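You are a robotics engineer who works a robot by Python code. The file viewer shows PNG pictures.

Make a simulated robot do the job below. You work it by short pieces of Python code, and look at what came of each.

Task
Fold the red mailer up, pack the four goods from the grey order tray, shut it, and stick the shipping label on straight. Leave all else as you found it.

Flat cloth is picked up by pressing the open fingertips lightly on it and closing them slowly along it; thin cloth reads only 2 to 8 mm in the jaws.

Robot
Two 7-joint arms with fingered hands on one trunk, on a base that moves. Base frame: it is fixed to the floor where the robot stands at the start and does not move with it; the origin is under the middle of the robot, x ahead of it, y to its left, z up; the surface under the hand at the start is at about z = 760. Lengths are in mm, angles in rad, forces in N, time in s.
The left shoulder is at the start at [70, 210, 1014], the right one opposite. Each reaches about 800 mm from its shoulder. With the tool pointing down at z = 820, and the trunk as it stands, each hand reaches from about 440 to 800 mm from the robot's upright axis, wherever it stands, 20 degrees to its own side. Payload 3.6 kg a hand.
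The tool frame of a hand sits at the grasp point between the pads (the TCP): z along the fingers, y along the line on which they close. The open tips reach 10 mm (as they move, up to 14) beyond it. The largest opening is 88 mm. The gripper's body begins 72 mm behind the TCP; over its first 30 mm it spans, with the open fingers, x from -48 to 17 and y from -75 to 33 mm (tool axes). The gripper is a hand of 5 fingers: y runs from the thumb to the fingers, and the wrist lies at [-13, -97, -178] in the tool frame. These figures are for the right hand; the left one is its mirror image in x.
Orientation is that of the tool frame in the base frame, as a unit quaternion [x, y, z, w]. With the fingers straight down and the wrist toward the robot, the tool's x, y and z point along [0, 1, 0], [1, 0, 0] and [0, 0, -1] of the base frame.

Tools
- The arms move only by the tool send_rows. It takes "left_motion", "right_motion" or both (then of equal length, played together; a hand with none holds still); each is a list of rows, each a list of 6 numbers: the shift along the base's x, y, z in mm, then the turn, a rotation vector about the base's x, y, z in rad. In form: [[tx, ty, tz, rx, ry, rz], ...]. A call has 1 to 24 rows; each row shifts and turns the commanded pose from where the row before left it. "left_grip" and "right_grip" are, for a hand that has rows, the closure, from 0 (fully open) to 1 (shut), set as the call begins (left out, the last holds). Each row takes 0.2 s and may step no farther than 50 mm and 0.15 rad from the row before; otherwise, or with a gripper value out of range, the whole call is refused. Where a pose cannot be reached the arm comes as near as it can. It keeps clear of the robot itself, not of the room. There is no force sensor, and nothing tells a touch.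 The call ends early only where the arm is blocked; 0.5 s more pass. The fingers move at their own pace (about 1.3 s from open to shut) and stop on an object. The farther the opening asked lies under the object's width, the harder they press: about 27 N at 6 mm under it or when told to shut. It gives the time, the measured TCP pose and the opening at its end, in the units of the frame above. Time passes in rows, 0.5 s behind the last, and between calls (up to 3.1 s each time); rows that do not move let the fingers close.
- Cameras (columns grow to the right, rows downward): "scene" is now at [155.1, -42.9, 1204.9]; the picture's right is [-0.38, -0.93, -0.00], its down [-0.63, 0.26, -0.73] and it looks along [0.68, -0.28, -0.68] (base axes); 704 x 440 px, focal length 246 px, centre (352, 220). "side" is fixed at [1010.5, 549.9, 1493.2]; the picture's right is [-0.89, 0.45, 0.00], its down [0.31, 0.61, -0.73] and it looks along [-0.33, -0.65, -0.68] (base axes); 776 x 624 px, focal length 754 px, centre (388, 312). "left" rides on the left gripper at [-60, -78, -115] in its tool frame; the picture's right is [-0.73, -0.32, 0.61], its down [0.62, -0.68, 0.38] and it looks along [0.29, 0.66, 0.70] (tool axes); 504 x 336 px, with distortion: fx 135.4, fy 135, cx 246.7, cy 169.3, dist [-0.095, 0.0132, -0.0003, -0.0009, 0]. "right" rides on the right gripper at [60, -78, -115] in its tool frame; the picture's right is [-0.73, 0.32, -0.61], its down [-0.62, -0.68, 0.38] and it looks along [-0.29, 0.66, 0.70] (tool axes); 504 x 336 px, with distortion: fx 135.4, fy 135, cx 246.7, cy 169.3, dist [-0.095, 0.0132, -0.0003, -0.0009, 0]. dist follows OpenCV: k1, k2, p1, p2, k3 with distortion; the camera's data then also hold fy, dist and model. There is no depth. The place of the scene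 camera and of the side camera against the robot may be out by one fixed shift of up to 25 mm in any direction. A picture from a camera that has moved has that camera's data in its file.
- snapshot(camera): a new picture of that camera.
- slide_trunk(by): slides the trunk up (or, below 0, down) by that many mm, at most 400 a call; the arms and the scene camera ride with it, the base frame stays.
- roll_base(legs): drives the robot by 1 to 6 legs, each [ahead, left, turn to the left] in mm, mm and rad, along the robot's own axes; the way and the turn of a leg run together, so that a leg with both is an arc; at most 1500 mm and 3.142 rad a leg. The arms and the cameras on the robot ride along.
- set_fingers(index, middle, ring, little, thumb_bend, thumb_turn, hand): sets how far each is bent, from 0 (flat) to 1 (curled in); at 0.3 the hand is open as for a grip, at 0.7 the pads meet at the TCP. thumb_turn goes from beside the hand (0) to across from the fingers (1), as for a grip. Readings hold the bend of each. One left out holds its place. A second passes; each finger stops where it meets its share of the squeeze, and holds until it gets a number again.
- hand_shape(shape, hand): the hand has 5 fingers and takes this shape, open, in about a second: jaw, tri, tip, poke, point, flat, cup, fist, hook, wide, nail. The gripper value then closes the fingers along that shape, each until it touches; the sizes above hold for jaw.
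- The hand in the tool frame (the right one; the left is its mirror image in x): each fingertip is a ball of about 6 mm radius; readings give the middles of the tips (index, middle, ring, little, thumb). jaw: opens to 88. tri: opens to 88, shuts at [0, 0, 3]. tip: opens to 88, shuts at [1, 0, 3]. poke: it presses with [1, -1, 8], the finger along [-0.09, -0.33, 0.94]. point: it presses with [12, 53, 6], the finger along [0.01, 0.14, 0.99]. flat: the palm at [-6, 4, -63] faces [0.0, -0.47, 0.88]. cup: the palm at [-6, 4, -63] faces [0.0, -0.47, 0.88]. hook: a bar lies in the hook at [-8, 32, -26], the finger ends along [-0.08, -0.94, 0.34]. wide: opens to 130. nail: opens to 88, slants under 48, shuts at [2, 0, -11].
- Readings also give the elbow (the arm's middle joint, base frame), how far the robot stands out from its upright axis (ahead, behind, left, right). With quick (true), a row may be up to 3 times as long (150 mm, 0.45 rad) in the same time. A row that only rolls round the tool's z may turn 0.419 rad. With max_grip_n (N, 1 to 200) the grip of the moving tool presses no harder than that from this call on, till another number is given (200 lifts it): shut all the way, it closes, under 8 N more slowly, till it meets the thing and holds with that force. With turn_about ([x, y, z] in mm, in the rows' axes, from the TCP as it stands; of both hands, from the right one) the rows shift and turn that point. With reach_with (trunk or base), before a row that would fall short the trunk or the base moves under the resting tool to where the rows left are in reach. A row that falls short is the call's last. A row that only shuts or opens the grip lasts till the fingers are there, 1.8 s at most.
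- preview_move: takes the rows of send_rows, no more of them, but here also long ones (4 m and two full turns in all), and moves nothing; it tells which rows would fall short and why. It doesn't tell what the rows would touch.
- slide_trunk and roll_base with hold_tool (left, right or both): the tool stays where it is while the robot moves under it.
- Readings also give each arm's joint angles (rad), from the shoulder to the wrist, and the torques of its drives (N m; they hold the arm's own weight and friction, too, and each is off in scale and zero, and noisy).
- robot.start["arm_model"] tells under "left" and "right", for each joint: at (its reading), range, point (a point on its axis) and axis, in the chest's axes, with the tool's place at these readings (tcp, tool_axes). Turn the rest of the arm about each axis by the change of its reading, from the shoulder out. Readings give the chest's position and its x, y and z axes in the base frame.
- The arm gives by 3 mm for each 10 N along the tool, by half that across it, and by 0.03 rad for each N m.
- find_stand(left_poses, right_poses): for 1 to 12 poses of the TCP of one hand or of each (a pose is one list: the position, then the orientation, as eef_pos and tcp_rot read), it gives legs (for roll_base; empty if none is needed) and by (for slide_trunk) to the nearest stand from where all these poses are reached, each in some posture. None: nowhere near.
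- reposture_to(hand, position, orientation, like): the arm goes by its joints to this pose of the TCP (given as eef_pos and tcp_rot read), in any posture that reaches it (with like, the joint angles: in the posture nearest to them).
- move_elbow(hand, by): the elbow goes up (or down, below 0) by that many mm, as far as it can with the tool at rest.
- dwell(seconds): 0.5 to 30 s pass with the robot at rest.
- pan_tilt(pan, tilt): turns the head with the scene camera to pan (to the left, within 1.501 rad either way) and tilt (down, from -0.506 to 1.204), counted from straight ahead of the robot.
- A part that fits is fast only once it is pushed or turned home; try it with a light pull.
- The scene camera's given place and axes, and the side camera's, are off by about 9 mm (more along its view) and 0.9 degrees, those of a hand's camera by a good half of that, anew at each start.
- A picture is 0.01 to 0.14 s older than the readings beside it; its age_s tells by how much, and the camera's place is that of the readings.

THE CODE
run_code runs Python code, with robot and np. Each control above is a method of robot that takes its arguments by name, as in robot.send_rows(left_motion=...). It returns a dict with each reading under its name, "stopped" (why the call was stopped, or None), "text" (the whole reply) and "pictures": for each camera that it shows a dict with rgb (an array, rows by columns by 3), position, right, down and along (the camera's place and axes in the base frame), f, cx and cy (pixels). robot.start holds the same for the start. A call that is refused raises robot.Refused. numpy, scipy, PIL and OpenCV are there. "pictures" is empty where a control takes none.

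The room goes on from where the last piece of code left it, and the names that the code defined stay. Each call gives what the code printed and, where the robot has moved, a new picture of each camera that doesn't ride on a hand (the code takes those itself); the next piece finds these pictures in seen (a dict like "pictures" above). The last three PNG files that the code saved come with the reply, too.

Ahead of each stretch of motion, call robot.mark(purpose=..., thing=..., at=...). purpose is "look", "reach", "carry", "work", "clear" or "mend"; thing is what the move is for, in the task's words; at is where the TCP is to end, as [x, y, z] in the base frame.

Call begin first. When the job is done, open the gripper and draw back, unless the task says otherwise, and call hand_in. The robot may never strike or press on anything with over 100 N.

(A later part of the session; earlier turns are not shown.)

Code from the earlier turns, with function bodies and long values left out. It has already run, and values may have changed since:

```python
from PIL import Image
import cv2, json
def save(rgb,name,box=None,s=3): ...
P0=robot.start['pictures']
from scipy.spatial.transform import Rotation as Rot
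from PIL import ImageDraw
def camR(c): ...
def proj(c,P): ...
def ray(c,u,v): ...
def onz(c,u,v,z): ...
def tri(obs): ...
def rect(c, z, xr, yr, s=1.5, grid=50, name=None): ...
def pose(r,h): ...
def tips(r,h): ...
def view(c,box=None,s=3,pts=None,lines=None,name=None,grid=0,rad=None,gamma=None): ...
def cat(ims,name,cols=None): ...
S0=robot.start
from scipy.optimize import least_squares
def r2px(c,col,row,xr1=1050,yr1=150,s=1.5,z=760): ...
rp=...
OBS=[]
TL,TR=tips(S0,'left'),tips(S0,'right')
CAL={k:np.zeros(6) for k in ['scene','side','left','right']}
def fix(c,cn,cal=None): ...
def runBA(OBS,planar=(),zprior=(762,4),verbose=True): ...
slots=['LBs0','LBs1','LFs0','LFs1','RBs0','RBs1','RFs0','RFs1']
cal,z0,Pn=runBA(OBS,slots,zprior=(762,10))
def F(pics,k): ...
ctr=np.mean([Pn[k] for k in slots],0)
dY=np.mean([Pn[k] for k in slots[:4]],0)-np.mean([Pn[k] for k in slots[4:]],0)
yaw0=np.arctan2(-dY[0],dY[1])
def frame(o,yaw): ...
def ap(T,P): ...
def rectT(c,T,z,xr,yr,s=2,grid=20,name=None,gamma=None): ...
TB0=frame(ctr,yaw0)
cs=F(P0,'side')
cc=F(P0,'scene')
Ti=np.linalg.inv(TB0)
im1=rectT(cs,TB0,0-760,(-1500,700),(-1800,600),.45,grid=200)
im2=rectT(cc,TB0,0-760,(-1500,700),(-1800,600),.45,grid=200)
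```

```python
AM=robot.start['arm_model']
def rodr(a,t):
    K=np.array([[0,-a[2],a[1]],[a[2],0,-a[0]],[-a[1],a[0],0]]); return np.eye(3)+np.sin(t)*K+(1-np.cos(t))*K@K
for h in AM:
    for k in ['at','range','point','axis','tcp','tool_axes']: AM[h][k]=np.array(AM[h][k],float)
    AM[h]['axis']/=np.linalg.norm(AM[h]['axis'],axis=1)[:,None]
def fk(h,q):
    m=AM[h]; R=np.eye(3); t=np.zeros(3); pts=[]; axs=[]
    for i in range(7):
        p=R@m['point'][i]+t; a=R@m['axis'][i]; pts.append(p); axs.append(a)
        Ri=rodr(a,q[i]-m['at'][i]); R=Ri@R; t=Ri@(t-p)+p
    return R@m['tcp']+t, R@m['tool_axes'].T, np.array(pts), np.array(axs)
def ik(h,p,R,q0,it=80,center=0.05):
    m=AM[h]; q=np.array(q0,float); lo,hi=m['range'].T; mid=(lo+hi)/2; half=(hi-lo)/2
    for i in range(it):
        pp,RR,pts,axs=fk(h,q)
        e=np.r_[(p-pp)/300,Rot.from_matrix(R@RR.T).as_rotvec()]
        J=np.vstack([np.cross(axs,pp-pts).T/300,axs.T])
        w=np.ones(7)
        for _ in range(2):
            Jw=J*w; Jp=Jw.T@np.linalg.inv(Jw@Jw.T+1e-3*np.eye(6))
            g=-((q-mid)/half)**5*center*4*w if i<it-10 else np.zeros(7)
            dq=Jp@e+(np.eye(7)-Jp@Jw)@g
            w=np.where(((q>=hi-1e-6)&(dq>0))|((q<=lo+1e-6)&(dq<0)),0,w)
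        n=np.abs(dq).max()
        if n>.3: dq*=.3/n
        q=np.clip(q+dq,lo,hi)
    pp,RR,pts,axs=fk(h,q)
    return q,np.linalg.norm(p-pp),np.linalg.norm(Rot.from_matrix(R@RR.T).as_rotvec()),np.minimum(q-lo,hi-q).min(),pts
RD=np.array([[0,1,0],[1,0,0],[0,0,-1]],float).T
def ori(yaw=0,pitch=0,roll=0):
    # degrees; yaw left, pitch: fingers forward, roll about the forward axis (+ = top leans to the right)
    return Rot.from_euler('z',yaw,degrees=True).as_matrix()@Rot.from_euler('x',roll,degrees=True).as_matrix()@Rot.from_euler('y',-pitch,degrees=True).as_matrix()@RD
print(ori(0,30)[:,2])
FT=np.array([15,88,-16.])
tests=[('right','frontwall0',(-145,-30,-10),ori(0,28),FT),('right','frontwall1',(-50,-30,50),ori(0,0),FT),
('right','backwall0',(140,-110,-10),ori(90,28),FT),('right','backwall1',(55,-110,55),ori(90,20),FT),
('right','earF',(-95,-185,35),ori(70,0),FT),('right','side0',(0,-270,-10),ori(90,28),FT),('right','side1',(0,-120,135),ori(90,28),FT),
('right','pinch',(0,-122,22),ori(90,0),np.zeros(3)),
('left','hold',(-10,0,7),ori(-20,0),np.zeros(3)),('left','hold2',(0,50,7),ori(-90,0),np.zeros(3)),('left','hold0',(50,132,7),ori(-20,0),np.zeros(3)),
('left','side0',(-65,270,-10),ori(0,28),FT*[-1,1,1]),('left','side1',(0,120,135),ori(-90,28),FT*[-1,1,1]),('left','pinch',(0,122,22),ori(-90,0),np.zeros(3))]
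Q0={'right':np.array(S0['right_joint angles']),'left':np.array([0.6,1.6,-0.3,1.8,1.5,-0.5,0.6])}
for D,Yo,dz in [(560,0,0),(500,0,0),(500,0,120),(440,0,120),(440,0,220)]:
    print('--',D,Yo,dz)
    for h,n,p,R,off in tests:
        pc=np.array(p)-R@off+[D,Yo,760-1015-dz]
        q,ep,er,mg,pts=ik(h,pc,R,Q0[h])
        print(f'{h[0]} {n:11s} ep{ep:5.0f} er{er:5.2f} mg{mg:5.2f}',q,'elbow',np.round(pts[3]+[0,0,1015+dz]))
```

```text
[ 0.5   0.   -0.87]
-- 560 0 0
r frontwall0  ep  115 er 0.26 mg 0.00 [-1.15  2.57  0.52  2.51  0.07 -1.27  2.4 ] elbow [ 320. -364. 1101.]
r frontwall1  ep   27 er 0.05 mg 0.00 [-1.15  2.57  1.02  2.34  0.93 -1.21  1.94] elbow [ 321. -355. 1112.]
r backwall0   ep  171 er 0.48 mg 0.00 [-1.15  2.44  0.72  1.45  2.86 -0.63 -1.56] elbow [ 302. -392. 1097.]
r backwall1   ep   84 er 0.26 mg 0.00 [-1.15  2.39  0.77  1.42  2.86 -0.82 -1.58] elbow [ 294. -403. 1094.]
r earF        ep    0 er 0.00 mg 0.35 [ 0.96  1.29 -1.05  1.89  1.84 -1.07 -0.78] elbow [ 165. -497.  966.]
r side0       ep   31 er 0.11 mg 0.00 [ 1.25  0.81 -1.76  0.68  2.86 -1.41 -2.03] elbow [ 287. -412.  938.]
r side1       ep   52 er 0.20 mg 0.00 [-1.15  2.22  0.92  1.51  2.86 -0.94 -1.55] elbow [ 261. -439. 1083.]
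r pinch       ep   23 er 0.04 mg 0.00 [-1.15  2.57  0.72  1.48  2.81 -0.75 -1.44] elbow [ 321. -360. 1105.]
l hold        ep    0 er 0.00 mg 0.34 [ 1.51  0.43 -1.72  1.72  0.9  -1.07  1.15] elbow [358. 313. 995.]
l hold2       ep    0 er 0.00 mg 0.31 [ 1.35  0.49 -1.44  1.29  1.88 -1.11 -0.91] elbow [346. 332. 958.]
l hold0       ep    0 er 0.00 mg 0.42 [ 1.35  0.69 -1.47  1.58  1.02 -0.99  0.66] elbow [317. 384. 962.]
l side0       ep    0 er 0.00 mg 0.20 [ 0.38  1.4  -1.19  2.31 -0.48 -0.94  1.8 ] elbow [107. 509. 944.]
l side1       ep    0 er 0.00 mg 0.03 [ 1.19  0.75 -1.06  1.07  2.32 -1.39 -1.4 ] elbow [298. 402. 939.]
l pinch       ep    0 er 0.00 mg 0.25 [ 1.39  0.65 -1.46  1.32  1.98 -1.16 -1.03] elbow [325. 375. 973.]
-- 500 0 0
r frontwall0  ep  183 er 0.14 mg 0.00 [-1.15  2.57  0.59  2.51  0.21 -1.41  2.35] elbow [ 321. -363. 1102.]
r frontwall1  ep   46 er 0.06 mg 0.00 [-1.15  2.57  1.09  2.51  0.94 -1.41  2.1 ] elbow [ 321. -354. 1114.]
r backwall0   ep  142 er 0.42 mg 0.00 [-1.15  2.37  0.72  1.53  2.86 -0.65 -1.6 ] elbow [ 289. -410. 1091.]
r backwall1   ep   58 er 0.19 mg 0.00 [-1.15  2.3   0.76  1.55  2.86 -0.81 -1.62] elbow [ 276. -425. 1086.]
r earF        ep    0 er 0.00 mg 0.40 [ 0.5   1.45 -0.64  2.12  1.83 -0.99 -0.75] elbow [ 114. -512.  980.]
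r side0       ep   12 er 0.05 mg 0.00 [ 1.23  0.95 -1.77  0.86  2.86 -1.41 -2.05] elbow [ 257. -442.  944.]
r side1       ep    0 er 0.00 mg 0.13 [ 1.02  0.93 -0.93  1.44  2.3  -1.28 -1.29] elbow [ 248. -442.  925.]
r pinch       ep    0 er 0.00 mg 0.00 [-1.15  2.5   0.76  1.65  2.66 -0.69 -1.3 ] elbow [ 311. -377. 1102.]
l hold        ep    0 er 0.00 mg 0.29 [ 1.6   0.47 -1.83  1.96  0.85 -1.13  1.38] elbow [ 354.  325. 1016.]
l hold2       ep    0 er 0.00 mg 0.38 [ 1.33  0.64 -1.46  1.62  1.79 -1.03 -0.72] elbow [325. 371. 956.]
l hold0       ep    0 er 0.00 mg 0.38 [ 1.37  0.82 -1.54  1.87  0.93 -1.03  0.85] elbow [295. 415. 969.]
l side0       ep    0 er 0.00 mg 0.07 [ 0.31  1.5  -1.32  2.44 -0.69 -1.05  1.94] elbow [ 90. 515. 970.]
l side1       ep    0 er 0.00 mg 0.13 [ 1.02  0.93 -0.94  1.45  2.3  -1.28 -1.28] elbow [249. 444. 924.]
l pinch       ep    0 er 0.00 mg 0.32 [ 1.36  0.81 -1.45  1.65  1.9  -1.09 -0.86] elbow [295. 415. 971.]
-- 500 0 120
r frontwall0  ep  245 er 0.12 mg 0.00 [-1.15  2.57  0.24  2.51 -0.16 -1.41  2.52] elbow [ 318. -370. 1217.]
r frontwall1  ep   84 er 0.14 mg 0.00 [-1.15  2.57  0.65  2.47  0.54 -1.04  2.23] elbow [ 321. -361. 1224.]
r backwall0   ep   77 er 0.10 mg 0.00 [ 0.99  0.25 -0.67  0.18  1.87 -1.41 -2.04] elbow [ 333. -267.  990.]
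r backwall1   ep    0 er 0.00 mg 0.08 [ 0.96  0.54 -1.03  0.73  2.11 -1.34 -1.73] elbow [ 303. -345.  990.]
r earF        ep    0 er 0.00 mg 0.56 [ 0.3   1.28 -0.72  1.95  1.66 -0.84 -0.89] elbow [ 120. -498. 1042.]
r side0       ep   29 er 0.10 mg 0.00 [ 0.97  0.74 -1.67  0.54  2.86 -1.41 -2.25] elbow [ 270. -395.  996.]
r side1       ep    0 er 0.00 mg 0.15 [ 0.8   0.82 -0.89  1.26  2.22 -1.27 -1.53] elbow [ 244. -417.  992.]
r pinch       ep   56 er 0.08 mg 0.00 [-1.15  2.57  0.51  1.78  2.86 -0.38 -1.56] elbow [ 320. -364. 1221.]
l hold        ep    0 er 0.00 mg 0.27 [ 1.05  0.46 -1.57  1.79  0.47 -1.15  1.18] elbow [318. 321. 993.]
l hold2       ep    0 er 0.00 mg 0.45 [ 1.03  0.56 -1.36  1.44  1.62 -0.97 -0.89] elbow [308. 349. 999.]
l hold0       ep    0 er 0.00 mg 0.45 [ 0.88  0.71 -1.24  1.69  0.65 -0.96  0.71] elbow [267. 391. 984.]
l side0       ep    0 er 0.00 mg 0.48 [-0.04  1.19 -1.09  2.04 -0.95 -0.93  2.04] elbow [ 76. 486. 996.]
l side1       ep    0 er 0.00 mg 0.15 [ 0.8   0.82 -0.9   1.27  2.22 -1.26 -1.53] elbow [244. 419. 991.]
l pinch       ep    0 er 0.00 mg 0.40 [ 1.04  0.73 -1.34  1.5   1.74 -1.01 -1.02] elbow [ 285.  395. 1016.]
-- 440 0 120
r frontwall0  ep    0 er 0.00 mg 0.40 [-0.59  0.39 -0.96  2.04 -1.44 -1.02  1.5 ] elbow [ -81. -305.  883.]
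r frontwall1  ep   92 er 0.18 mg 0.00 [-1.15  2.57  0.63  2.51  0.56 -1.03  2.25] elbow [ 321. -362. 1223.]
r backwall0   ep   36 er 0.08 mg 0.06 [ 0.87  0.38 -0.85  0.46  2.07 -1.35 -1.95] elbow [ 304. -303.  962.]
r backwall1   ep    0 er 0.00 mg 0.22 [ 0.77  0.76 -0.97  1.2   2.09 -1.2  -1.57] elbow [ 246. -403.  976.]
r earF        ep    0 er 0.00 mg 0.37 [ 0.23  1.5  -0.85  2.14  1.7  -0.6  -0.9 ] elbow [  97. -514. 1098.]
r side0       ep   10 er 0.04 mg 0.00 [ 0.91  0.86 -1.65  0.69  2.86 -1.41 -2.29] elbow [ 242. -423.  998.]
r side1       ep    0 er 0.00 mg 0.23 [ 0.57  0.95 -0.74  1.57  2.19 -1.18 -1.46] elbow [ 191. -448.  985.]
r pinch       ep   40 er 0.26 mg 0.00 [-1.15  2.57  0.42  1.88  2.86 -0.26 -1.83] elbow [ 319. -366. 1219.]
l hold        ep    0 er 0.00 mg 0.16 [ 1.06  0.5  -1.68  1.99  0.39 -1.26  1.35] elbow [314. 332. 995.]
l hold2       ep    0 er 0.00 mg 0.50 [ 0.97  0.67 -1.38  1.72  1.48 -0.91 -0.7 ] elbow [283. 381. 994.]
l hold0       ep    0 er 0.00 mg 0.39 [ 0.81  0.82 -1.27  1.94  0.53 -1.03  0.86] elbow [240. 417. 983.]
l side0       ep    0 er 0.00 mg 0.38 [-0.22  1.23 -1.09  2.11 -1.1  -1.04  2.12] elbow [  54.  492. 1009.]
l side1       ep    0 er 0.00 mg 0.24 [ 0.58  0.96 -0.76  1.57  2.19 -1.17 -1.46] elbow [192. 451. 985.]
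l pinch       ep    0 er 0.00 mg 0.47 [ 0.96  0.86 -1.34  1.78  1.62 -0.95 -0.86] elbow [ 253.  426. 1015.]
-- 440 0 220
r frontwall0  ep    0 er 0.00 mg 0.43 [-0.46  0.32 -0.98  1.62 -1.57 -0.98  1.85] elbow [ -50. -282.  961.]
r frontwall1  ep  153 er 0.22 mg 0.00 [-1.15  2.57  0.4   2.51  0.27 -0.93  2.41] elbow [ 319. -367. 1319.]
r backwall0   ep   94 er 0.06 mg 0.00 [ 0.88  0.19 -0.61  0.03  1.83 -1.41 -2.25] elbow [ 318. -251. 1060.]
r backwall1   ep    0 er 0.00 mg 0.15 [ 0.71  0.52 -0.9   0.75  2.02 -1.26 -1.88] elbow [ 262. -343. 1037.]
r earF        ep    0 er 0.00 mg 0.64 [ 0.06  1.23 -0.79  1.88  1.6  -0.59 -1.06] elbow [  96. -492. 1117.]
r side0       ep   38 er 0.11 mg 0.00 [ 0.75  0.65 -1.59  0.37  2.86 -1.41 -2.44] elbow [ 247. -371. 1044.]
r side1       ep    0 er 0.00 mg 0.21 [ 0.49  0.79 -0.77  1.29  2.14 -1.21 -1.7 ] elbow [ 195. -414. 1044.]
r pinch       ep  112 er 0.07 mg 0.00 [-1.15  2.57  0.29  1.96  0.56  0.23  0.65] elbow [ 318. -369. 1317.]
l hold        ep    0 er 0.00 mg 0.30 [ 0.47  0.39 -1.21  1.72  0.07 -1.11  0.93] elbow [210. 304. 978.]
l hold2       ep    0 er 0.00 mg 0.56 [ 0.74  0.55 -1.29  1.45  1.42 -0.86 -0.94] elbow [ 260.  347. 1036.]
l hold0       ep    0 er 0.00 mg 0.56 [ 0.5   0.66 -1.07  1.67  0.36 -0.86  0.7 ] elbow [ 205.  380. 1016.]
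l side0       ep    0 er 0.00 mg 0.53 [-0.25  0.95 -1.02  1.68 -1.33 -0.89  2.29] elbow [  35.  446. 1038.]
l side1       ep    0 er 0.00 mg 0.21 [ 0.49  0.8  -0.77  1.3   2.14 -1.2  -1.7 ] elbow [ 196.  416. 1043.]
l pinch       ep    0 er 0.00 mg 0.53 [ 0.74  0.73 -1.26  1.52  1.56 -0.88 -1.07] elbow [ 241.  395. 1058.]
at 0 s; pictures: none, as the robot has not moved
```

```python
QN=np.array([0.8,0.9,-1.2,1.6,1.3,-0.9,-0.3])
MX=np.array([-1,1,1.])
tests=[('right','frontwall0',(-145,-50,-12),ori(35,10),FT),('right','frontwall1',(-50,-50,50),ori(35,-10),FT),
('right','backwall-',(125,-215,-12),ori(75,8),FT),('right','backwall0',(140,-108,-12),ori(75,8),FT),('right','backwall1',(55,-108,55),ori(75,0),FT),
('right','earF',(-95,-185,35),ori(60,-20),FT),('right','earB',(95,-185,35),ori(75,-20),FT),('right','side0',(0,-270,-12),ori(70,8),FT),('right','side1',(0,-120,135),ori(80,8),FT),
('right','pinch',(0,-122,22),ori(90,0),np.zeros(3)),
('left','hold',(-10,0,7),ori(-20,0),np.zeros(3)),('left','hold2',(0,50,7),ori(-70,0),np.zeros(3)),('left','hold0',(50,132,7),ori(-20,0),np.zeros(3)),
('left','side0',(-65,270,-10),ori(-20,10),FT*MX),('left','side1',(0,120,135),ori(-80,8),FT*MX),('left','pinch',(0,122,22),ori(-90,0),np.zeros(3))]
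for D,Yo,dz in [(500,0,60),(480,-50,100),(460,0,100),(460,-50,160)]:
    print('--',D,Yo,dz)
    for h,n,p,R,off in tests:
        pc=np.array(p)-R@off+[D,Yo,760-1015-dz]
        q,ep,er,mg,pts=ik(h,pc,R,QN)
        print(f'{h[0]} {n:11s} ep{ep:5.0f} er{er:5.2f} mg{mg:5.2f}',q,'elbow',np.round(pts[3]+[0,0,1015+dz]))
# board corners
for n,obs in dict(topright=[(cc,249.8,139.3),(cs,485,188.5),(F(P0,'left'),300.5,150.8)]).items():
    X,e=tri(obs); print(n,X,ap(Ti,X),e)
X,e=tri([(cs,382.8,463.8),(F(P0,'left'),248.5,172)]); print('label FL',X,ap(Ti,X),e)
X,e=tri([(cs,362,410),(F(P0,'left'),266.3,160)]); print('label FR',X,ap(Ti,X),e)
X,e=tri([(cs,260.5,435),(F(P0,'left'),257,138)]); print('label BR',X,ap(Ti,X),e)
X,e=tri([(cs,154,124),(F(P0,'left'),286,10),(cc,316,56)]); print('sill',X,ap(Ti,X),e)
```

```text
-- 500 0 60
r frontwall0  ep    1 er 0.00 mg 0.00 [ 0.09  1.07 -1.05  2.51 -0.05 -0.93  0.87] elbow [  99. -466.  908.]
r frontwall1  ep    0 er 0.00 mg 0.17 [ 1.45  0.95 -1.73  2.35  0.97 -1.13  0.92] elbow [ 269. -441. 1047.]
r backwall-   ep    1 er 0.00 mg 0.02 [ 1.16  0.43 -0.9   0.19  1.82 -1.39 -1.79] elbow [ 339. -317.  977.]
r backwall0   ep    0 er 0.00 mg 0.23 [ 1.07  0.43 -1.02  0.61  1.85 -1.18 -1.45] elbow [ 329. -316.  952.]
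r backwall1   ep    0 er 0.00 mg 0.36 [ 1.2   0.87 -1.32  1.46  1.83 -1.05 -0.89] elbow [ 274. -426. 1003.]
r earF        ep    0 er 0.00 mg 0.25 [ 1.26  1.35 -1.47  2.2   1.46 -1.16 -0.2 ] elbow [ 160. -502. 1050.]
r earB        ep    0 er 0.00 mg 0.18 [ 1.51  0.73 -1.69  1.13  1.84 -1.23 -0.97] elbow [ 315. -392. 1057.]
r side0       ep    0 er 0.00 mg 0.31 [ 0.58  1.1  -0.78  1.33  2.02 -1.1  -1.41] elbow [ 172. -473.  956.]
r side1       ep    0 er 0.00 mg 0.32 [ 1.19  1.06 -1.22  1.68  2.01 -1.1  -0.95] elbow [ 233. -464. 1022.]
r pinch       ep    0 er 0.00 mg 0.37 [ 1.2   0.79 -1.41  1.59  1.82 -1.04 -0.94] elbow [ 290. -406.  995.]
l hold        ep    0 er 0.00 mg 0.27 [ 1.36  0.47 -1.76  1.9   0.66 -1.14  1.33] elbow [ 347.  325. 1010.]
l hold2       ep    0 er 0.00 mg 0.52 [ 1.12  0.67 -1.39  1.71  1.37 -0.89 -0.26] elbow [304. 379. 968.]
l hold0       ep    0 er 0.00 mg 0.42 [ 1.15  0.78 -1.44  1.8   0.79 -0.99  0.82] elbow [286. 407. 981.]
l side0       ep    0 er 0.00 mg 0.26 [ 0.22  1.62 -1.07  2.26 -0.18 -0.4   1.5 ] elbow [  84.  519. 1067.]
l side1       ep    0 er 0.00 mg 0.32 [ 1.2   1.06 -1.22  1.69  2.01 -1.1  -0.94] elbow [ 234.  466. 1021.]
l pinch       ep    0 er 0.00 mg 0.37 [ 1.2   0.78 -1.41  1.6   1.81 -1.04 -0.93] elbow [291. 407. 994.]
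-- 480 -50 100
r frontwall0  ep    0 er 0.00 mg 0.10 [-0.06  1.24 -1.03  2.42 -0.27 -0.67  1.07] elbow [  75. -491.  992.]
r frontwall1  ep    0 er 0.00 mg 0.13 [ 1.08  1.14 -1.5   2.38  0.85 -1.09  0.74] elbow [ 204. -476. 1045.]
r backwall-   ep   18 er 0.01 mg 0.03 [ 1.02  0.55 -0.81  0.33  1.8  -1.39 -1.82] elbow [ 310. -353.  991.]
r backwall0   ep    0 er 0.00 mg 0.18 [ 1.01  0.45 -0.93  0.47  1.84 -1.23 -1.64] elbow [ 320. -321.  979.]
r backwall1   ep    0 er 0.00 mg 0.37 [ 1.04  0.96 -1.24  1.45  1.85 -1.04 -1.04] elbow [ 244. -446. 1025.]
r earF        ep    0 er 0.00 mg 0.35 [ 0.84  1.47 -1.18  2.16  1.44 -1.05 -0.38] elbow [ 117. -512. 1087.]
r earB        ep    0 er 0.00 mg 0.21 [ 1.39  0.83 -1.62  1.14  1.81 -1.2  -1.07] elbow [ 292. -417. 1074.]
r side0       ep    0 er 0.00 mg 0.24 [ 0.49  1.07 -0.71  1.13  2.06 -1.18 -1.62] elbow [ 165. -469.  981.]
r side1       ep    0 er 0.00 mg 0.31 [ 1.    1.16 -1.11  1.67  2.04 -1.11 -1.12] elbow [ 198. -480. 1048.]
r pinch       ep    0 er 0.00 mg 0.38 [ 1.05  0.9  -1.34  1.61  1.81 -1.03 -1.07] elbow [ 256. -432. 1017.]
l hold        ep    0 er 0.00 mg 0.23 [ 1.25  0.31 -1.77  1.79  0.55 -1.19  1.4 ] elbow [ 352.  277. 1014.]
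l hold2       ep    0 er 0.00 mg 0.54 [ 1.02  0.54 -1.39  1.68  1.18 -0.87 -0.14] elbow [308. 344. 975.]
l hold0       ep    0 er 0.00 mg 0.38 [ 1.05  0.66 -1.46  1.78  0.61 -1.03  0.95] elbow [296. 376. 990.]
l side0       ep    0 er 0.00 mg 0.24 [-0.03  1.42 -0.91  2.27 -0.25 -0.57  1.41] elbow [  84.  511. 1044.]
l side1       ep    0 er 0.00 mg 0.43 [ 1.06  1.   -1.19  1.8   1.84 -0.98 -0.81] elbow [ 239.  455. 1033.]
l pinch       ep    0 er 0.00 mg 0.45 [ 1.09  0.68 -1.4   1.62  1.65 -0.97 -0.81] elbow [ 298.  383. 1003.]
-- 460 0 100
r frontwall0  ep    0 er 0.00 mg 0.06 [-0.1   1.05 -1.07  2.45 -0.3  -0.85  0.95] elbow [  65. -463.  941.]
r frontwall1  ep    0 er 0.00 mg 0.08 [ 1.25  0.97 -1.71  2.43  0.74 -1.17  1.  ] elbow [ 254. -446. 1049.]
r backwall-   ep    0 er 0.00 mg 0.18 [ 0.93  0.66 -0.98  0.68  1.95 -1.23 -1.63] elbow [ 284. -378.  975.]
r backwall0   ep    0 er 0.00 mg 0.33 [ 0.91  0.55 -0.99  0.87  1.82 -1.08 -1.38] elbow [ 293. -350.  960.]
r backwall1   ep    0 er 0.00 mg 0.44 [ 1.03  0.95 -1.25  1.61  1.73 -0.98 -0.85] elbow [ 245. -442. 1020.]
r earF        ep    0 er 0.00 mg 0.21 [ 0.92  1.41 -1.29  2.3   1.3  -1.08 -0.16] elbow [ 133. -508. 1077.]
r earB        ep    0 er 0.00 mg 0.26 [ 1.4   0.85 -1.64  1.35  1.73 -1.15 -0.87] elbow [ 289. -420. 1075.]
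r side0       ep    0 er 0.00 mg 0.37 [ 0.32  1.1  -0.6   1.4   1.98 -1.04 -1.46] elbow [ 139. -476.  978.]
r side1       ep    0 er 0.00 mg 0.40 [ 0.97  1.14 -1.1   1.83  1.93 -1.02 -0.94] elbow [ 200. -477. 1042.]
r pinch       ep    0 er 0.00 mg 0.44 [ 1.05  0.85 -1.36  1.72  1.7  -0.97 -0.89] elbow [ 266. -420. 1009.]
l hold        ep    0 er 0.00 mg 0.20 [ 1.2   0.49 -1.74  1.97  0.49 -1.21  1.38] elbow [ 332.  329. 1008.]
l hold2       ep    0 er 0.00 mg 0.55 [ 0.97  0.71 -1.36  1.82  1.2  -0.86 -0.18] elbow [280. 389. 978.]
l hold0       ep    0 er 0.00 mg 0.41 [ 0.97  0.82 -1.37  1.9   0.62 -1.    0.88] elbow [261. 416. 989.]
l side0       ep    0 er 0.00 mg 0.29 [ 0.02  1.59 -1.07  2.23 -0.62 -0.46  1.84] elbow [  82.  519. 1095.]
l side1       ep    0 er 0.00 mg 0.40 [ 0.98  1.14 -1.11  1.84  1.93 -1.02 -0.94] elbow [ 201.  479. 1041.]
l pinch       ep    0 er 0.00 mg 0.44 [ 1.05  0.84 -1.37  1.72  1.69 -0.97 -0.88] elbow [ 267.  421. 1008.]
-- 460 -50 160
r frontwall0  ep    0 er 0.00 mg 0.28 [-0.19  1.12 -1.01  2.23 -0.48 -0.57  1.15] elbow [  53. -475. 1020.]
r frontwall1  ep    0 er 0.00 mg 0.18 [ 0.75  1.11 -1.38  2.33  0.63 -1.05  0.72] elbow [ 182. -472. 1062.]
r backwall-   ep   30 er 0.01 mg 0.07 [ 0.9   0.54 -0.77  0.33  1.8  -1.34 -1.9 ] elbow [ 296. -349. 1023.]
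r backwall0   ep    3 er 0.00 mg 0.19 [ 0.94  0.34 -0.72  0.26  1.69 -1.22 -1.83] elbow [ 320. -294. 1021.]
r backwall1   ep    0 er 0.00 mg 0.43 [ 0.85  0.94 -1.14  1.44  1.77 -0.98 -1.1 ] elbow [ 228. -441. 1051.]
r earF        ep    0 er 0.00 mg 0.38 [ 0.62  1.45 -1.16  2.13  1.29 -0.9  -0.37] elbow [ 115. -510. 1130.]
r earB        ep    0 er 0.00 mg 0.29 [ 1.21  0.85 -1.52  1.17  1.71 -1.12 -1.08] elbow [ 279. -420. 1098.]
r side0       ep    0 er 0.00 mg 0.25 [ 0.38  0.96 -0.61  1.    2.   -1.17 -1.75] elbow [ 161. -451. 1009.]
r side1       ep    0 er 0.00 mg 0.38 [ 0.75  1.15 -0.98  1.68  1.97 -1.03 -1.2 ] elbow [ 181. -479. 1079.]
r pinch       ep    0 er 0.00 mg 0.44 [ 0.87  0.87 -1.27  1.58  1.73 -0.97 -1.13] elbow [ 240. -427. 1042.]
l hold        ep    0 er 0.00 mg 0.19 [ 0.88  0.31 -1.54  1.73  0.29 -1.22  1.21] elbow [300. 278. 984.]
l hold2       ep    0 er 0.00 mg 0.59 [ 0.84  0.52 -1.34  1.64  1.06 -0.82 -0.19] elbow [282. 338. 993.]
l hold0       ep    0 er 0.00 mg 0.42 [ 0.8   0.62 -1.31  1.73  0.44 -1.    0.89] elbow [264. 367. 995.]
l side0       ep    0 er 0.00 mg 0.40 [-0.23  1.25 -0.81  2.11 -0.45 -0.5   1.44] elbow [  61.  496. 1058.]
l side1       ep    0 er 0.00 mg 0.50 [ 0.86  0.99 -1.12  1.81  1.75 -0.91 -0.87] elbow [ 220.  454. 1061.]
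l pinch       ep    0 er 0.00 mg 0.50 [ 0.92  0.67 -1.35  1.59  1.55 -0.92 -0.86] elbow [ 279.  378. 1024.]
topright [ 590.08  -48.97 1024.37] [ 70.67 358.8  264.16] [0.4000617686923802, 1.011996695118425, 1.2444190444435892]
label FL [792.82 101.74 829.31] [248.66 538.06  69.1 ] [0.8096028068741833, 0.8096028068741683]
label FR [781.12  25.85 830.8 ] [248.42 461.27  70.59] [0.23660732922835265, 0.23660732922821817]
label BR [895.27   8.09 832.8 ] [363.94 460.74  72.59] [0.2687410516345128, 0.2687410516347741]
sill [ 891.12 -254.29 1077.73] [398.97 200.69 317.52] [0.5337263277653335, 5.800184256555088, 5.549248470385725]
at 0 s; pictures: none, as the robot has not moved
```

```python
TT=TB0.copy()      # bench frame: the blank's first place
LOG=[S0]; last=S0
def upd(r):
    global last
    last=r; LOG.append(r)
    if r.get('stopped'): print('STOPPED',r['stopped'])
    return r
def leg_to(x,y,hd):
    x0,y0,h0=last['robot x, y, heading']; th=hd-h0
    d=Rot.from_euler('z',-h0).as_matrix()[:2,:2]@np.array([x-x0,y-y0])
    if abs(th)>1e-4:
        V=np.array([[np.sin(th),-(1-np.cos(th))],[1-np.cos(th),np.sin(th)]])/th; d=np.linalg.solve(V,d)
    return [float(d[0]),float(d[1]),float(th)]
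tgt=ap(TT,[-540,-110,0]); print(tgt,leg_to(tgt[0],tgt[1],yaw0))
robot.mark(purpose='reach',thing='red mailer',at=ap(TT,[-10,0,8]).tolist())
upd(robot.slide_trunk(by=90))
upd(robot.roll_base(legs=[leg_to(tgt[0],tgt[1],yaw0)]))
r=upd(robot.pan_tilt(pan=0.0,tilt=0.95))
print(r['text'])
```

```text
[ -83.7  -421.42  760.21] [-54.93921865536051, -425.663984100583, -0.15373820036572497]
clock: 6.2
left_eef_pos: [476.8, -479.5, 1148.8]
left_tcp_rot: [0.76, 0.649, 0.0, -0.001]
left_opening: 87.6
left_shape: jaw
left_bend: [0.3, 0.3, 0.3, 0.3, 0.3, 0.97]
left_fingertips: [[-5.2, 49.5, 1.4], [9.1, 50.0, 2.9], [23.5, 49.8, 0.1], [36.7, 48.0, -16.2], [0.1, -49.6, 1.6]]
left_joint angles: [2.183, 0.347, -1.717, 1.449, 1.559, -1.412, 1.105]
left_joint torques: [14.11, 0.33, 6.11, -2.31, -0.37, 0.14, -0.07]
left_elbow: [269.2, -185.7, 1271.6]
right_eef_pos: [247.0, -828.2, 1039.4]
right_tcp_rot: [0.76, 0.65, 0.0, -0.002]
right_opening: 87.6
right_shape: jaw
right_bend: [0.3, 0.3, 0.3, 0.3, 0.3, 0.97]
right_fingertips: [[5.8, 48.6, 1.4], [-9.0, 49.5, 2.7], [-22.9, 50.0, -0.4], [-36.0, 48.2, -15.0], [-0.1, -49.8, 0.9]]
right_joint angles: [0.407, 2.21, -0.297, 2.311, 1.749, -0.757, 0.644]
right_joint torques: [2.89, 8.8, 4.03, -3.07, -0.18, 0.52, 0.08]
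right_elbow: [-133.5, -879.9, 1278.4]
trunk travel left (down, up): [-639.0, 301.0]
robot x, y, heading: [-92.0, -421.2, -0.16]
stands out: [632.0, 267.0, 354.0, 540.0]
chest position: [-85.4, -421.9, 1102.7]
chest axes: [[0.9876, -0.1568, -0.0021], [0.1568, 0.9876, 0.0011], [0.0019, -0.0014, 1.0]]
head pan, tilt: [-0.002, 0.949]
at 6 s; pictures: scene, side
```

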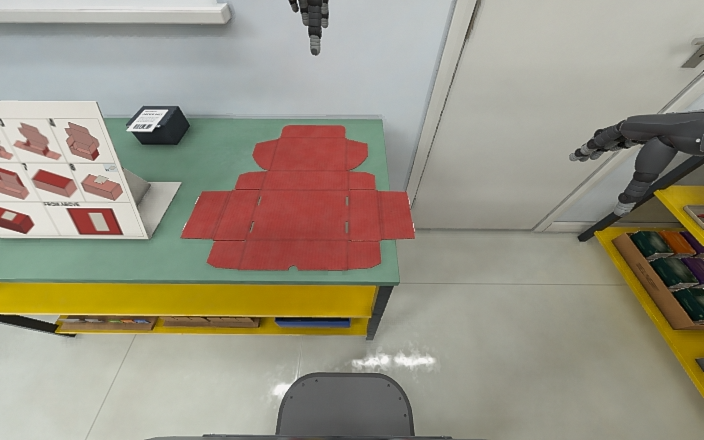

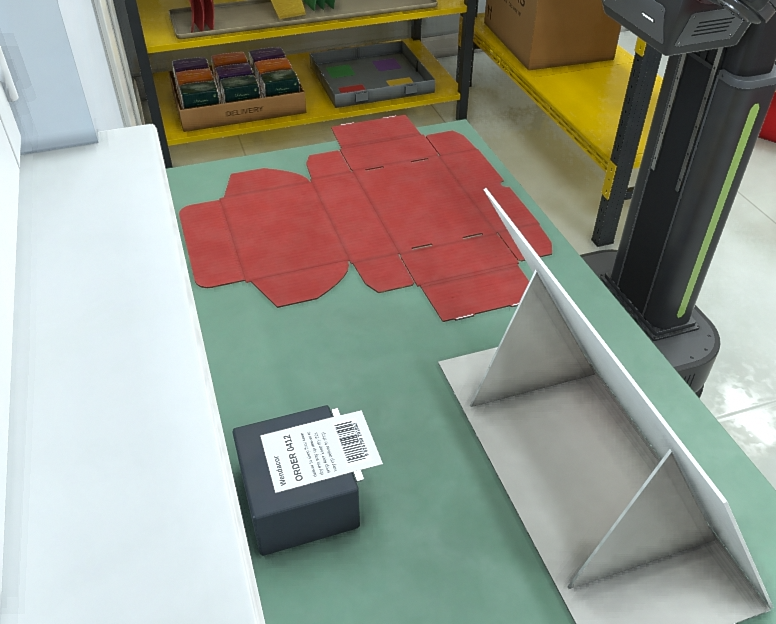

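```python
def rotT(axis,p,deg):
    T=np.eye(4); R=rodr(np.array(axis,float),np.radians(deg)); T[:3,:3]=R; T[:3,3]=np.array(p)-R@np.array(p,float); return T
A,Bw=81.5,125.
def panels(a):
    g=lambda k:a.get(k,0); out={}; Z=lambda L:np.array([[x,y,0] for x,y in L],float)
    I=np.eye(4); out['base']=(I,Z([(-A,-Bw),(A,-Bw),(A,Bw),(-A,Bw)]))
    Tf=rotT((0,1,0),(-A,0,0),g('F')); out['F']=(Tf,Z([(-A,-123),(-160,-123),(-160,123),(-A,123)]))
    Tb=rotT((0,-1,0),(A,0,0),g('B')); out['B']=(Tb,Z([(A,-123),(161,-123),(161,123),(A,123)]))
    Tl=Tb@rotT((0,-1,0),(161,0,0),g('lid')); out['lid']=(Tl,Z([(161,-114),(321,-114),(321,114),(161,114)]))
    out['tuck']=(Tl@rotT((0,-1,0),(321,0,0),g('tuck')),Z([(321,-111),(372,-111),(386,-105),(392,-91),(392,91),(386,105),(372,111),(321,111)]))
    for s,n in((1,'L'),(-1,'R')):
        out['eF'+n]=(Tf@rotT((s,0,0),(0,s*123,0),g('eF'+n)),Z([(-85,s*123),(-85,s*196),(-89,s*201),(-142,s*201),(-153,s*177),(-158,s*123)]))
        out['eB'+n]=(Tb@rotT((s,0,0),(0,s*123,0),g('eB'+n)),Z([(85,s*123),(85,s*196),(89,s*201),(143,s*201),(154,s*177),(159,s*123)]))
        out['d'+n]=(Tl@rotT((s,0,0),(0,s*114,0),g('d'+n)),Z([(163,s*114),(166,s*130),(176,s*147),(200,s*167),(230,s*185),(289,s*185),(314,s*114)]))
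        To=rotT((s,0,0),(0,s*Bw,0),g('o'+n)); out['o'+n]=(To,Z([(-A,s*Bw),(-A,s*205),(A,s*205),(A,s*Bw)]))
        Ts=To@rotT((s,0,0),(0,s*205,0),g('s'+n)); out['s'+n]=(Ts,Z([(-79,s*205),(-79,s*212),(79,s*212),(79,s*205)]))
        out['i'+n]=(Ts@rotT((s,0,0),(0,s*212,0),g('i'+n)),Z([(-79,s*212),(-76,s*288),(-58,s*288),(-57,s*291),(-30,s*291),(-29,s*288),(29,s*288),(30,s*291),(57,s*291),(58,s*288),(76,s*288),(79,s*212)]))
        for m in(1,-1): out['slot'+n+str(m)]=(I,Z([(m*27,s*117),(m*60,s*117),(m*60,s*122.5),(m*27,s*122.5)]))
    return {k:ap(T,P) for k,(T,P) in out.items()}
def blines(T,a,only=None):
    return [ap(T,np.vstack([P,P[:1]])) for k,P in panels(a).items() if only is None or k in only]
def snap(*names):
    o={}
    for n in names:
        r=robot.snapshot(camera=n); o[n]=r['pictures'][n]
    return o
P1=snap('scene','left','right','side')
view(F(P1,'scene'),(160,105,440,295),4.5,lines=blines(TT,{}),name='a.png')
view(F(P1,'left'),None,2.5,lines=blines(TT,{}),name='b.png')
view(F(P1,'right'),None,2.5,lines=blines(TT,{}),name='c.png')
```

```text
at 6 s; pictures: a.png, b.png, c.png
```

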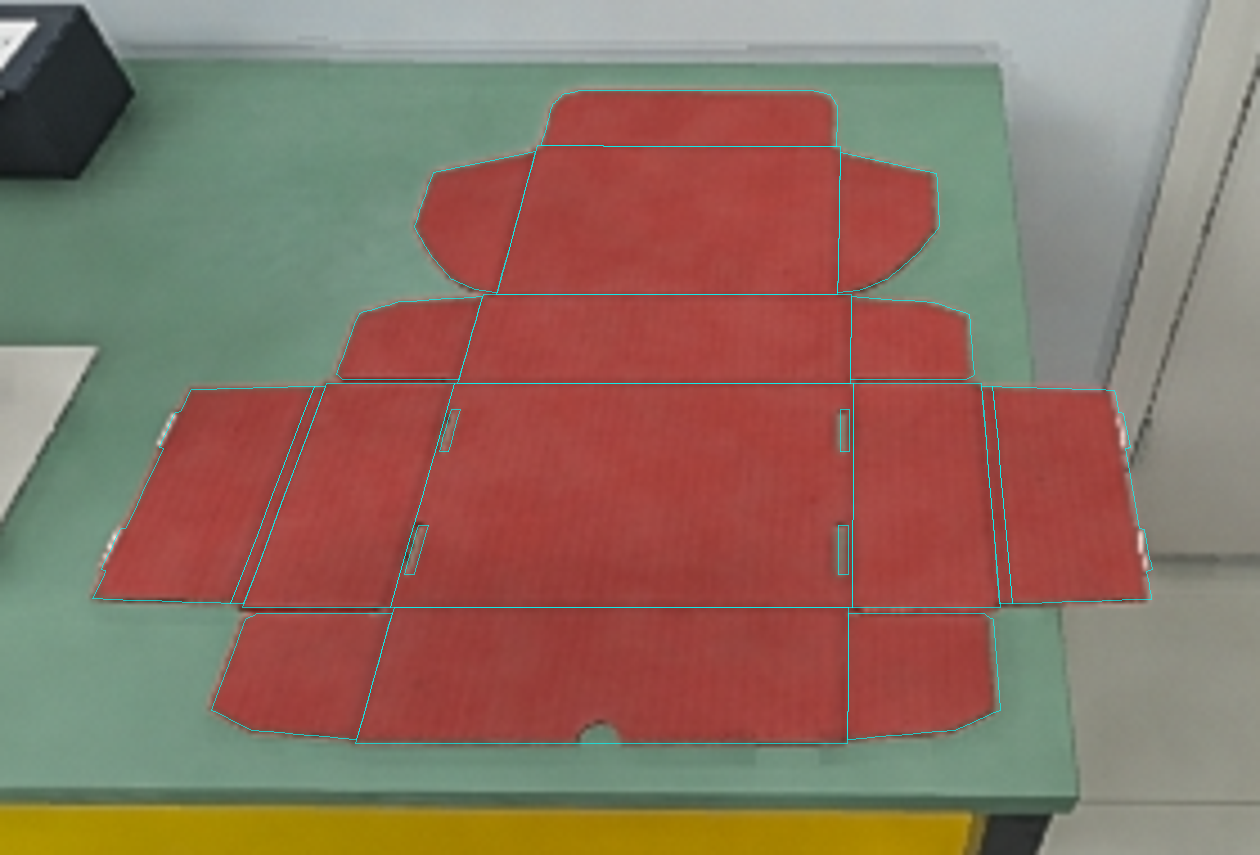

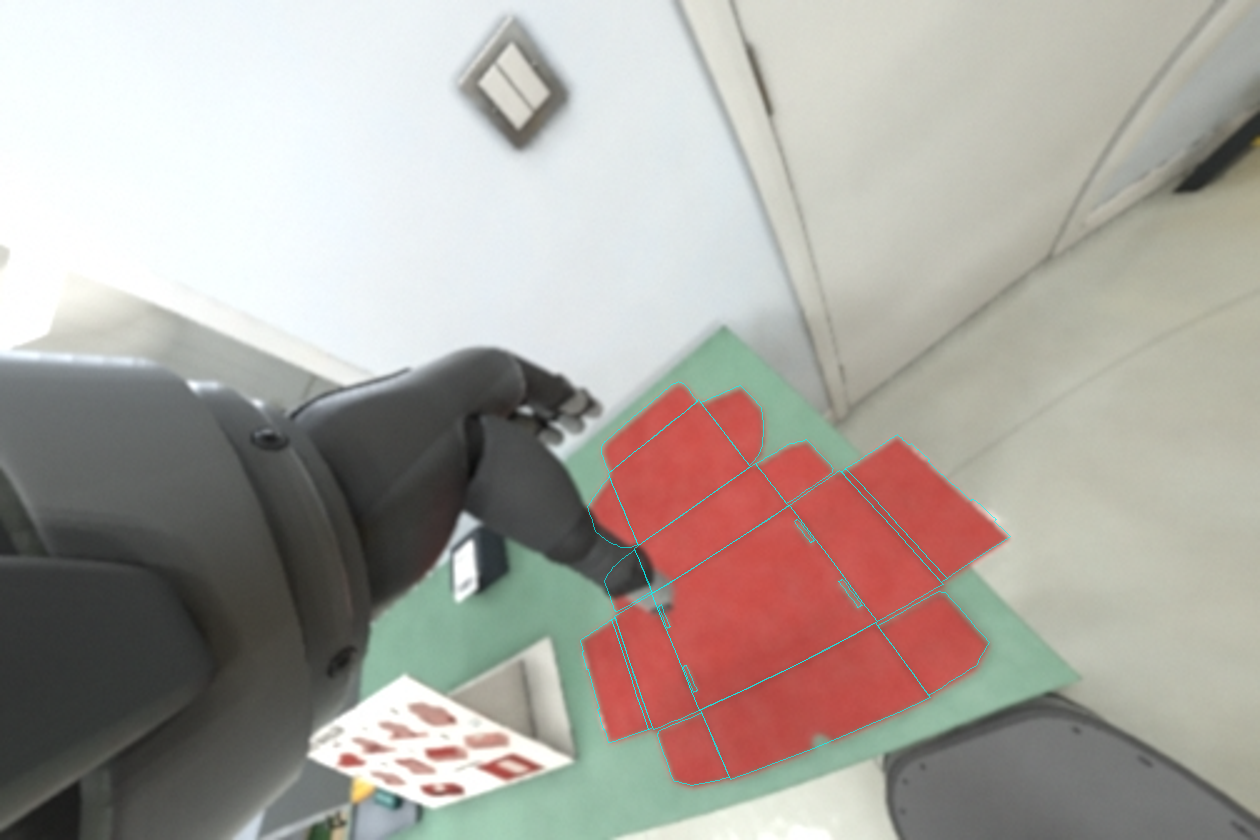

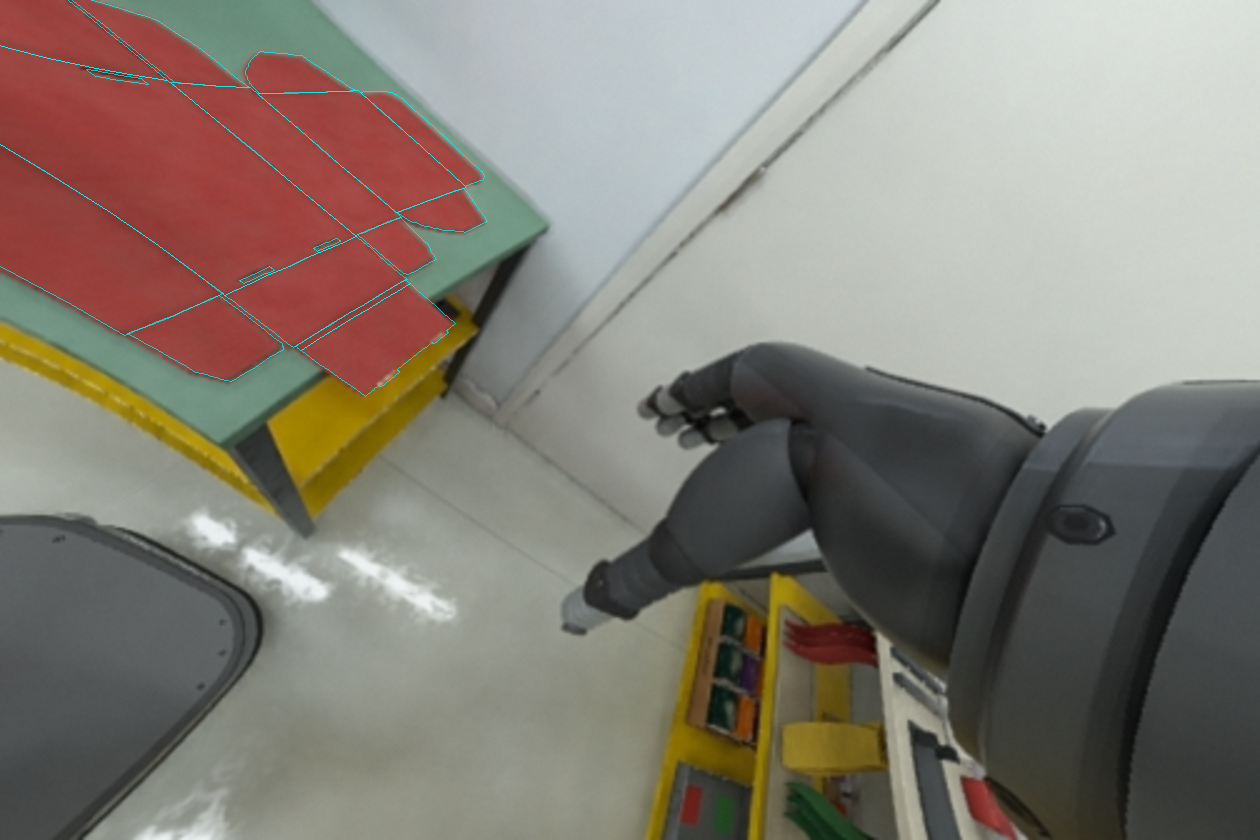

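```python
from scipy.spatial.transform import Slerp
CMD={h:pose(last,h) for h in('left','right')}
def sync(h): CMD[h]=pose(last,h)
def W(T,p,R,off=(0,0,0)):
    # pose of the TCP (base frame) that puts tool point off at p (frame T), tool axes R (frame T)
    Rw=T[:3,:3]@R; return ap(T,p)-Rw@np.array(off,float),Rw
def sample(h,wps,v=40,w=0.13,n=None,ease=True,start=None):
    ps=[start or CMD[h]]+list(wps)
    seg=[max(np.linalg.norm(b[0]-a[0])/v,np.linalg.norm(Rot.from_matrix(b[1]@a[1].T).as_rotvec())/w,1e-6) for a,b in zip(ps,ps[1:])]
    s=np.r_[0,np.cumsum(seg)]; L=s[-1]
    n=n or int(np.ceil(L-1e-6))+(1 if ease and L>2.5 else 0); n=max(n,1)
    wt=np.ones(n)
    if ease and n>3: wt[0]=wt[-1]=.5
    t=np.minimum(np.cumsum(wt)/wt.sum()*L,L)
    Pp=np.array([p for p,_ in ps]); sl=Slerp(s,Rot.from_matrix([R for _,R in ps]))
    return [(np.array([np.interp(x,s,Pp[:,k]) for k in range(3)]),sl(x).as_matrix()) for x in t]
def torows(h,seq):
    rows=[]; p,R=CMD[h]
    for p2,R2 in seq:
        rows.append([float(x) for x in np.r_[p2-p,Rot.from_matrix(R2@R.T).as_rotvec()]]); p,R=p2,R2
    return rows
def plan(left=None,right=None,v=40,w=0.13,ease=True):
    d={h:x for h,x in(('left',left),('right',right)) if x is not None}
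    n=max(len(sample(h,x,v,w,ease=ease)) for h,x in d.items())
    return {h:sample(h,x,v,w,n=n,ease=ease) for h,x in d.items()}
def rep(r,hs=('left','right')):
    for h in hs:
        p,R=pose(r,h); Tinv=np.linalg.inv(TB)
        print(h,'tcp(box)',ap(Tinv,p),'err',TB[:3,:3].T@(p-CMD[h][0]),'rot err',np.round(Rot.from_matrix(R@CMD[h][1].T).as_rotvec(),3),'open',r[h+'_opening'],'q',r[h+'_joint angles'],'tau',r[h+'_joint torques'])
def run(seqs,lg=None,rg=None,quiet=False,**kw):
    n=len(next(iter(seqs.values()))); k=int(np.ceil(n/24)); cuts=np.linspace(0,n,k+1).round().astype(int)
    for a,b in zip(cuts,cuts[1:]):
        args={h+'_motion':torows(h,s[a:b]) for h,s in seqs.items()}
        if lg is not None: args['left_grip']=lg
        if rg is not None: args['right_grip']=rg
        r=upd(robot.send_rows(**args,**kw))
        for h,s in seqs.items(): CMD[h]=s[b-1]
        if r['stopped']:
            print(r['text'][:600]); rep(r,list(seqs)); raise RuntimeError('stopped')
    if not quiet: rep(r,list(seqs))
    return r
def go(left=None,right=None,v=40,w=0.13,lg=None,rg=None,ease=True,quiet=False,**kw):
    return run(plan(left,right,v,w,ease),lg,rg,quiet,**kw)
def prev(left=None,right=None,v=40,w=0.13):
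    seqs=plan(left,right,v,w); n=len(next(iter(seqs.values())))
    idx=np.unique(np.linspace(0,n-1,min(n,24)).round().astype(int))
    r=robot.preview_move(**{h+'_motion':torows(h,[s[i] for i in idx]) for h,s in seqs.items()})
    print(n,'rows:',r['text'][:700]); return r
TB=TT.copy()
Lpre=W(TB,(45,0,28),ori(-20,0))
prev(left=[Lpre])
TB1=TT@frame((-50,-132,0),0)
prev(right=[W(TB1,(-200,-70,60),ori(35,10),FT),W(TB1,(-185,-55,-14),ori(35,10),FT),W(TB1,(-145,-40,-14),ori(35,10),FT),W(TB1,(-50,-40,55),ori(35,-10),FT)])
```

```text
11 rows: every row is in reach
left fingertips at the last pose, as now bent (base frame): [[551.0, -426.0, 786.0], [559.0, -414.0, 785.0], [565.0, -402.0, 788.0], [570.0, -390.0, 804.0], [467.0, -374.0, 787.0]]
17 rows: right hand would fall short: row 3, 4, 5, 6, 7, 8, 9, 10 (row 3: joint 4 at its end (1 is at the shoulder); short by 30.0 mm and 0.052 rad; another posture of the arm reaches the last pose; with reach_with the robot looks for a place from which the rows are in reach)
right fingertips at the last pose, as now bent (base frame): [[308.0, -575.0, 805.0], [315.0, -587.0, 804.0], [321.0, -599.0, 807.0], [328.0, -610.0, 823.0], [223.0, -622.0, 823.0]]
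at 6 s; pictures: scene, side
```

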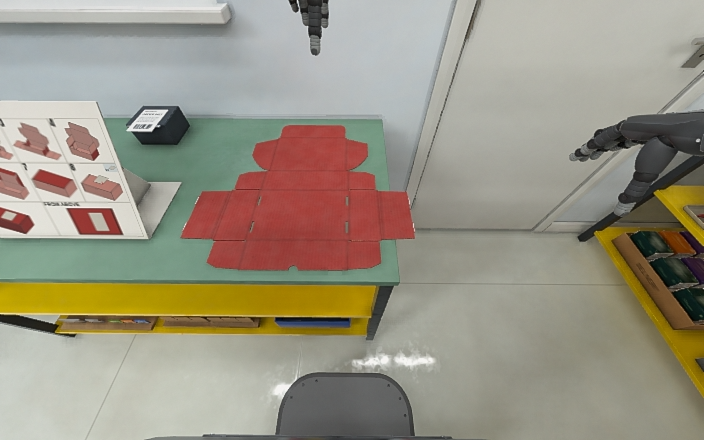

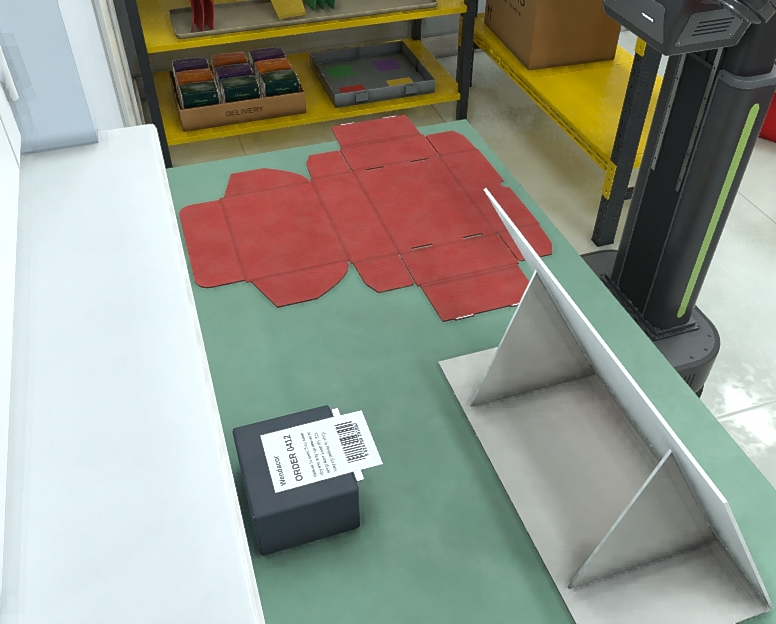

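```python
robot.mark(purpose='reach',thing='red mailer',at=ap(TB,[45,0,7]).tolist())
r=go(left=[W(TB,(45,0,18),ori(-20,0))])
P2=snap('scene','left','side')
TP=tips(r,'left')
view(F(P2,'left'),None,2.5,pts=TP,rad=6,lines=blines(TB,{}),name='a.png')
cat([view(F(P2,'scene'),(230,130,350,250),6,pts=TP,rad=6,lines=blines(TB,{}),gamma=.8),view(F(P2,'side'),(330,120,450,240),6,pts=TP,rad=6,lines=blines(TB,{}),gamma=.8)],'b.png')
print(ap(np.linalg.inv(TB),TP))
```

```text
left tcp(box) [44.92  0.11 16.89] err [-0.08  0.11 -1.11] rot err [ 0. -0.  0.] open 87.6 q [1.567, 0.6, -2.051, 1.607, 0.888, -0.665, 1.112] tau [14.81, 0.01, 7.01, 0.03, -0.28, 0.14, 0.0]
[[ 89.66 -21.69  15.48]
 [ 95.02  -8.41  14.05]
 [ 99.75   5.18  16.91]
 [102.54  18.13  33.27]
 [ -1.66  17.16  15.27]]
at 9 s; pictures: scene, side, a.png, b.png
```

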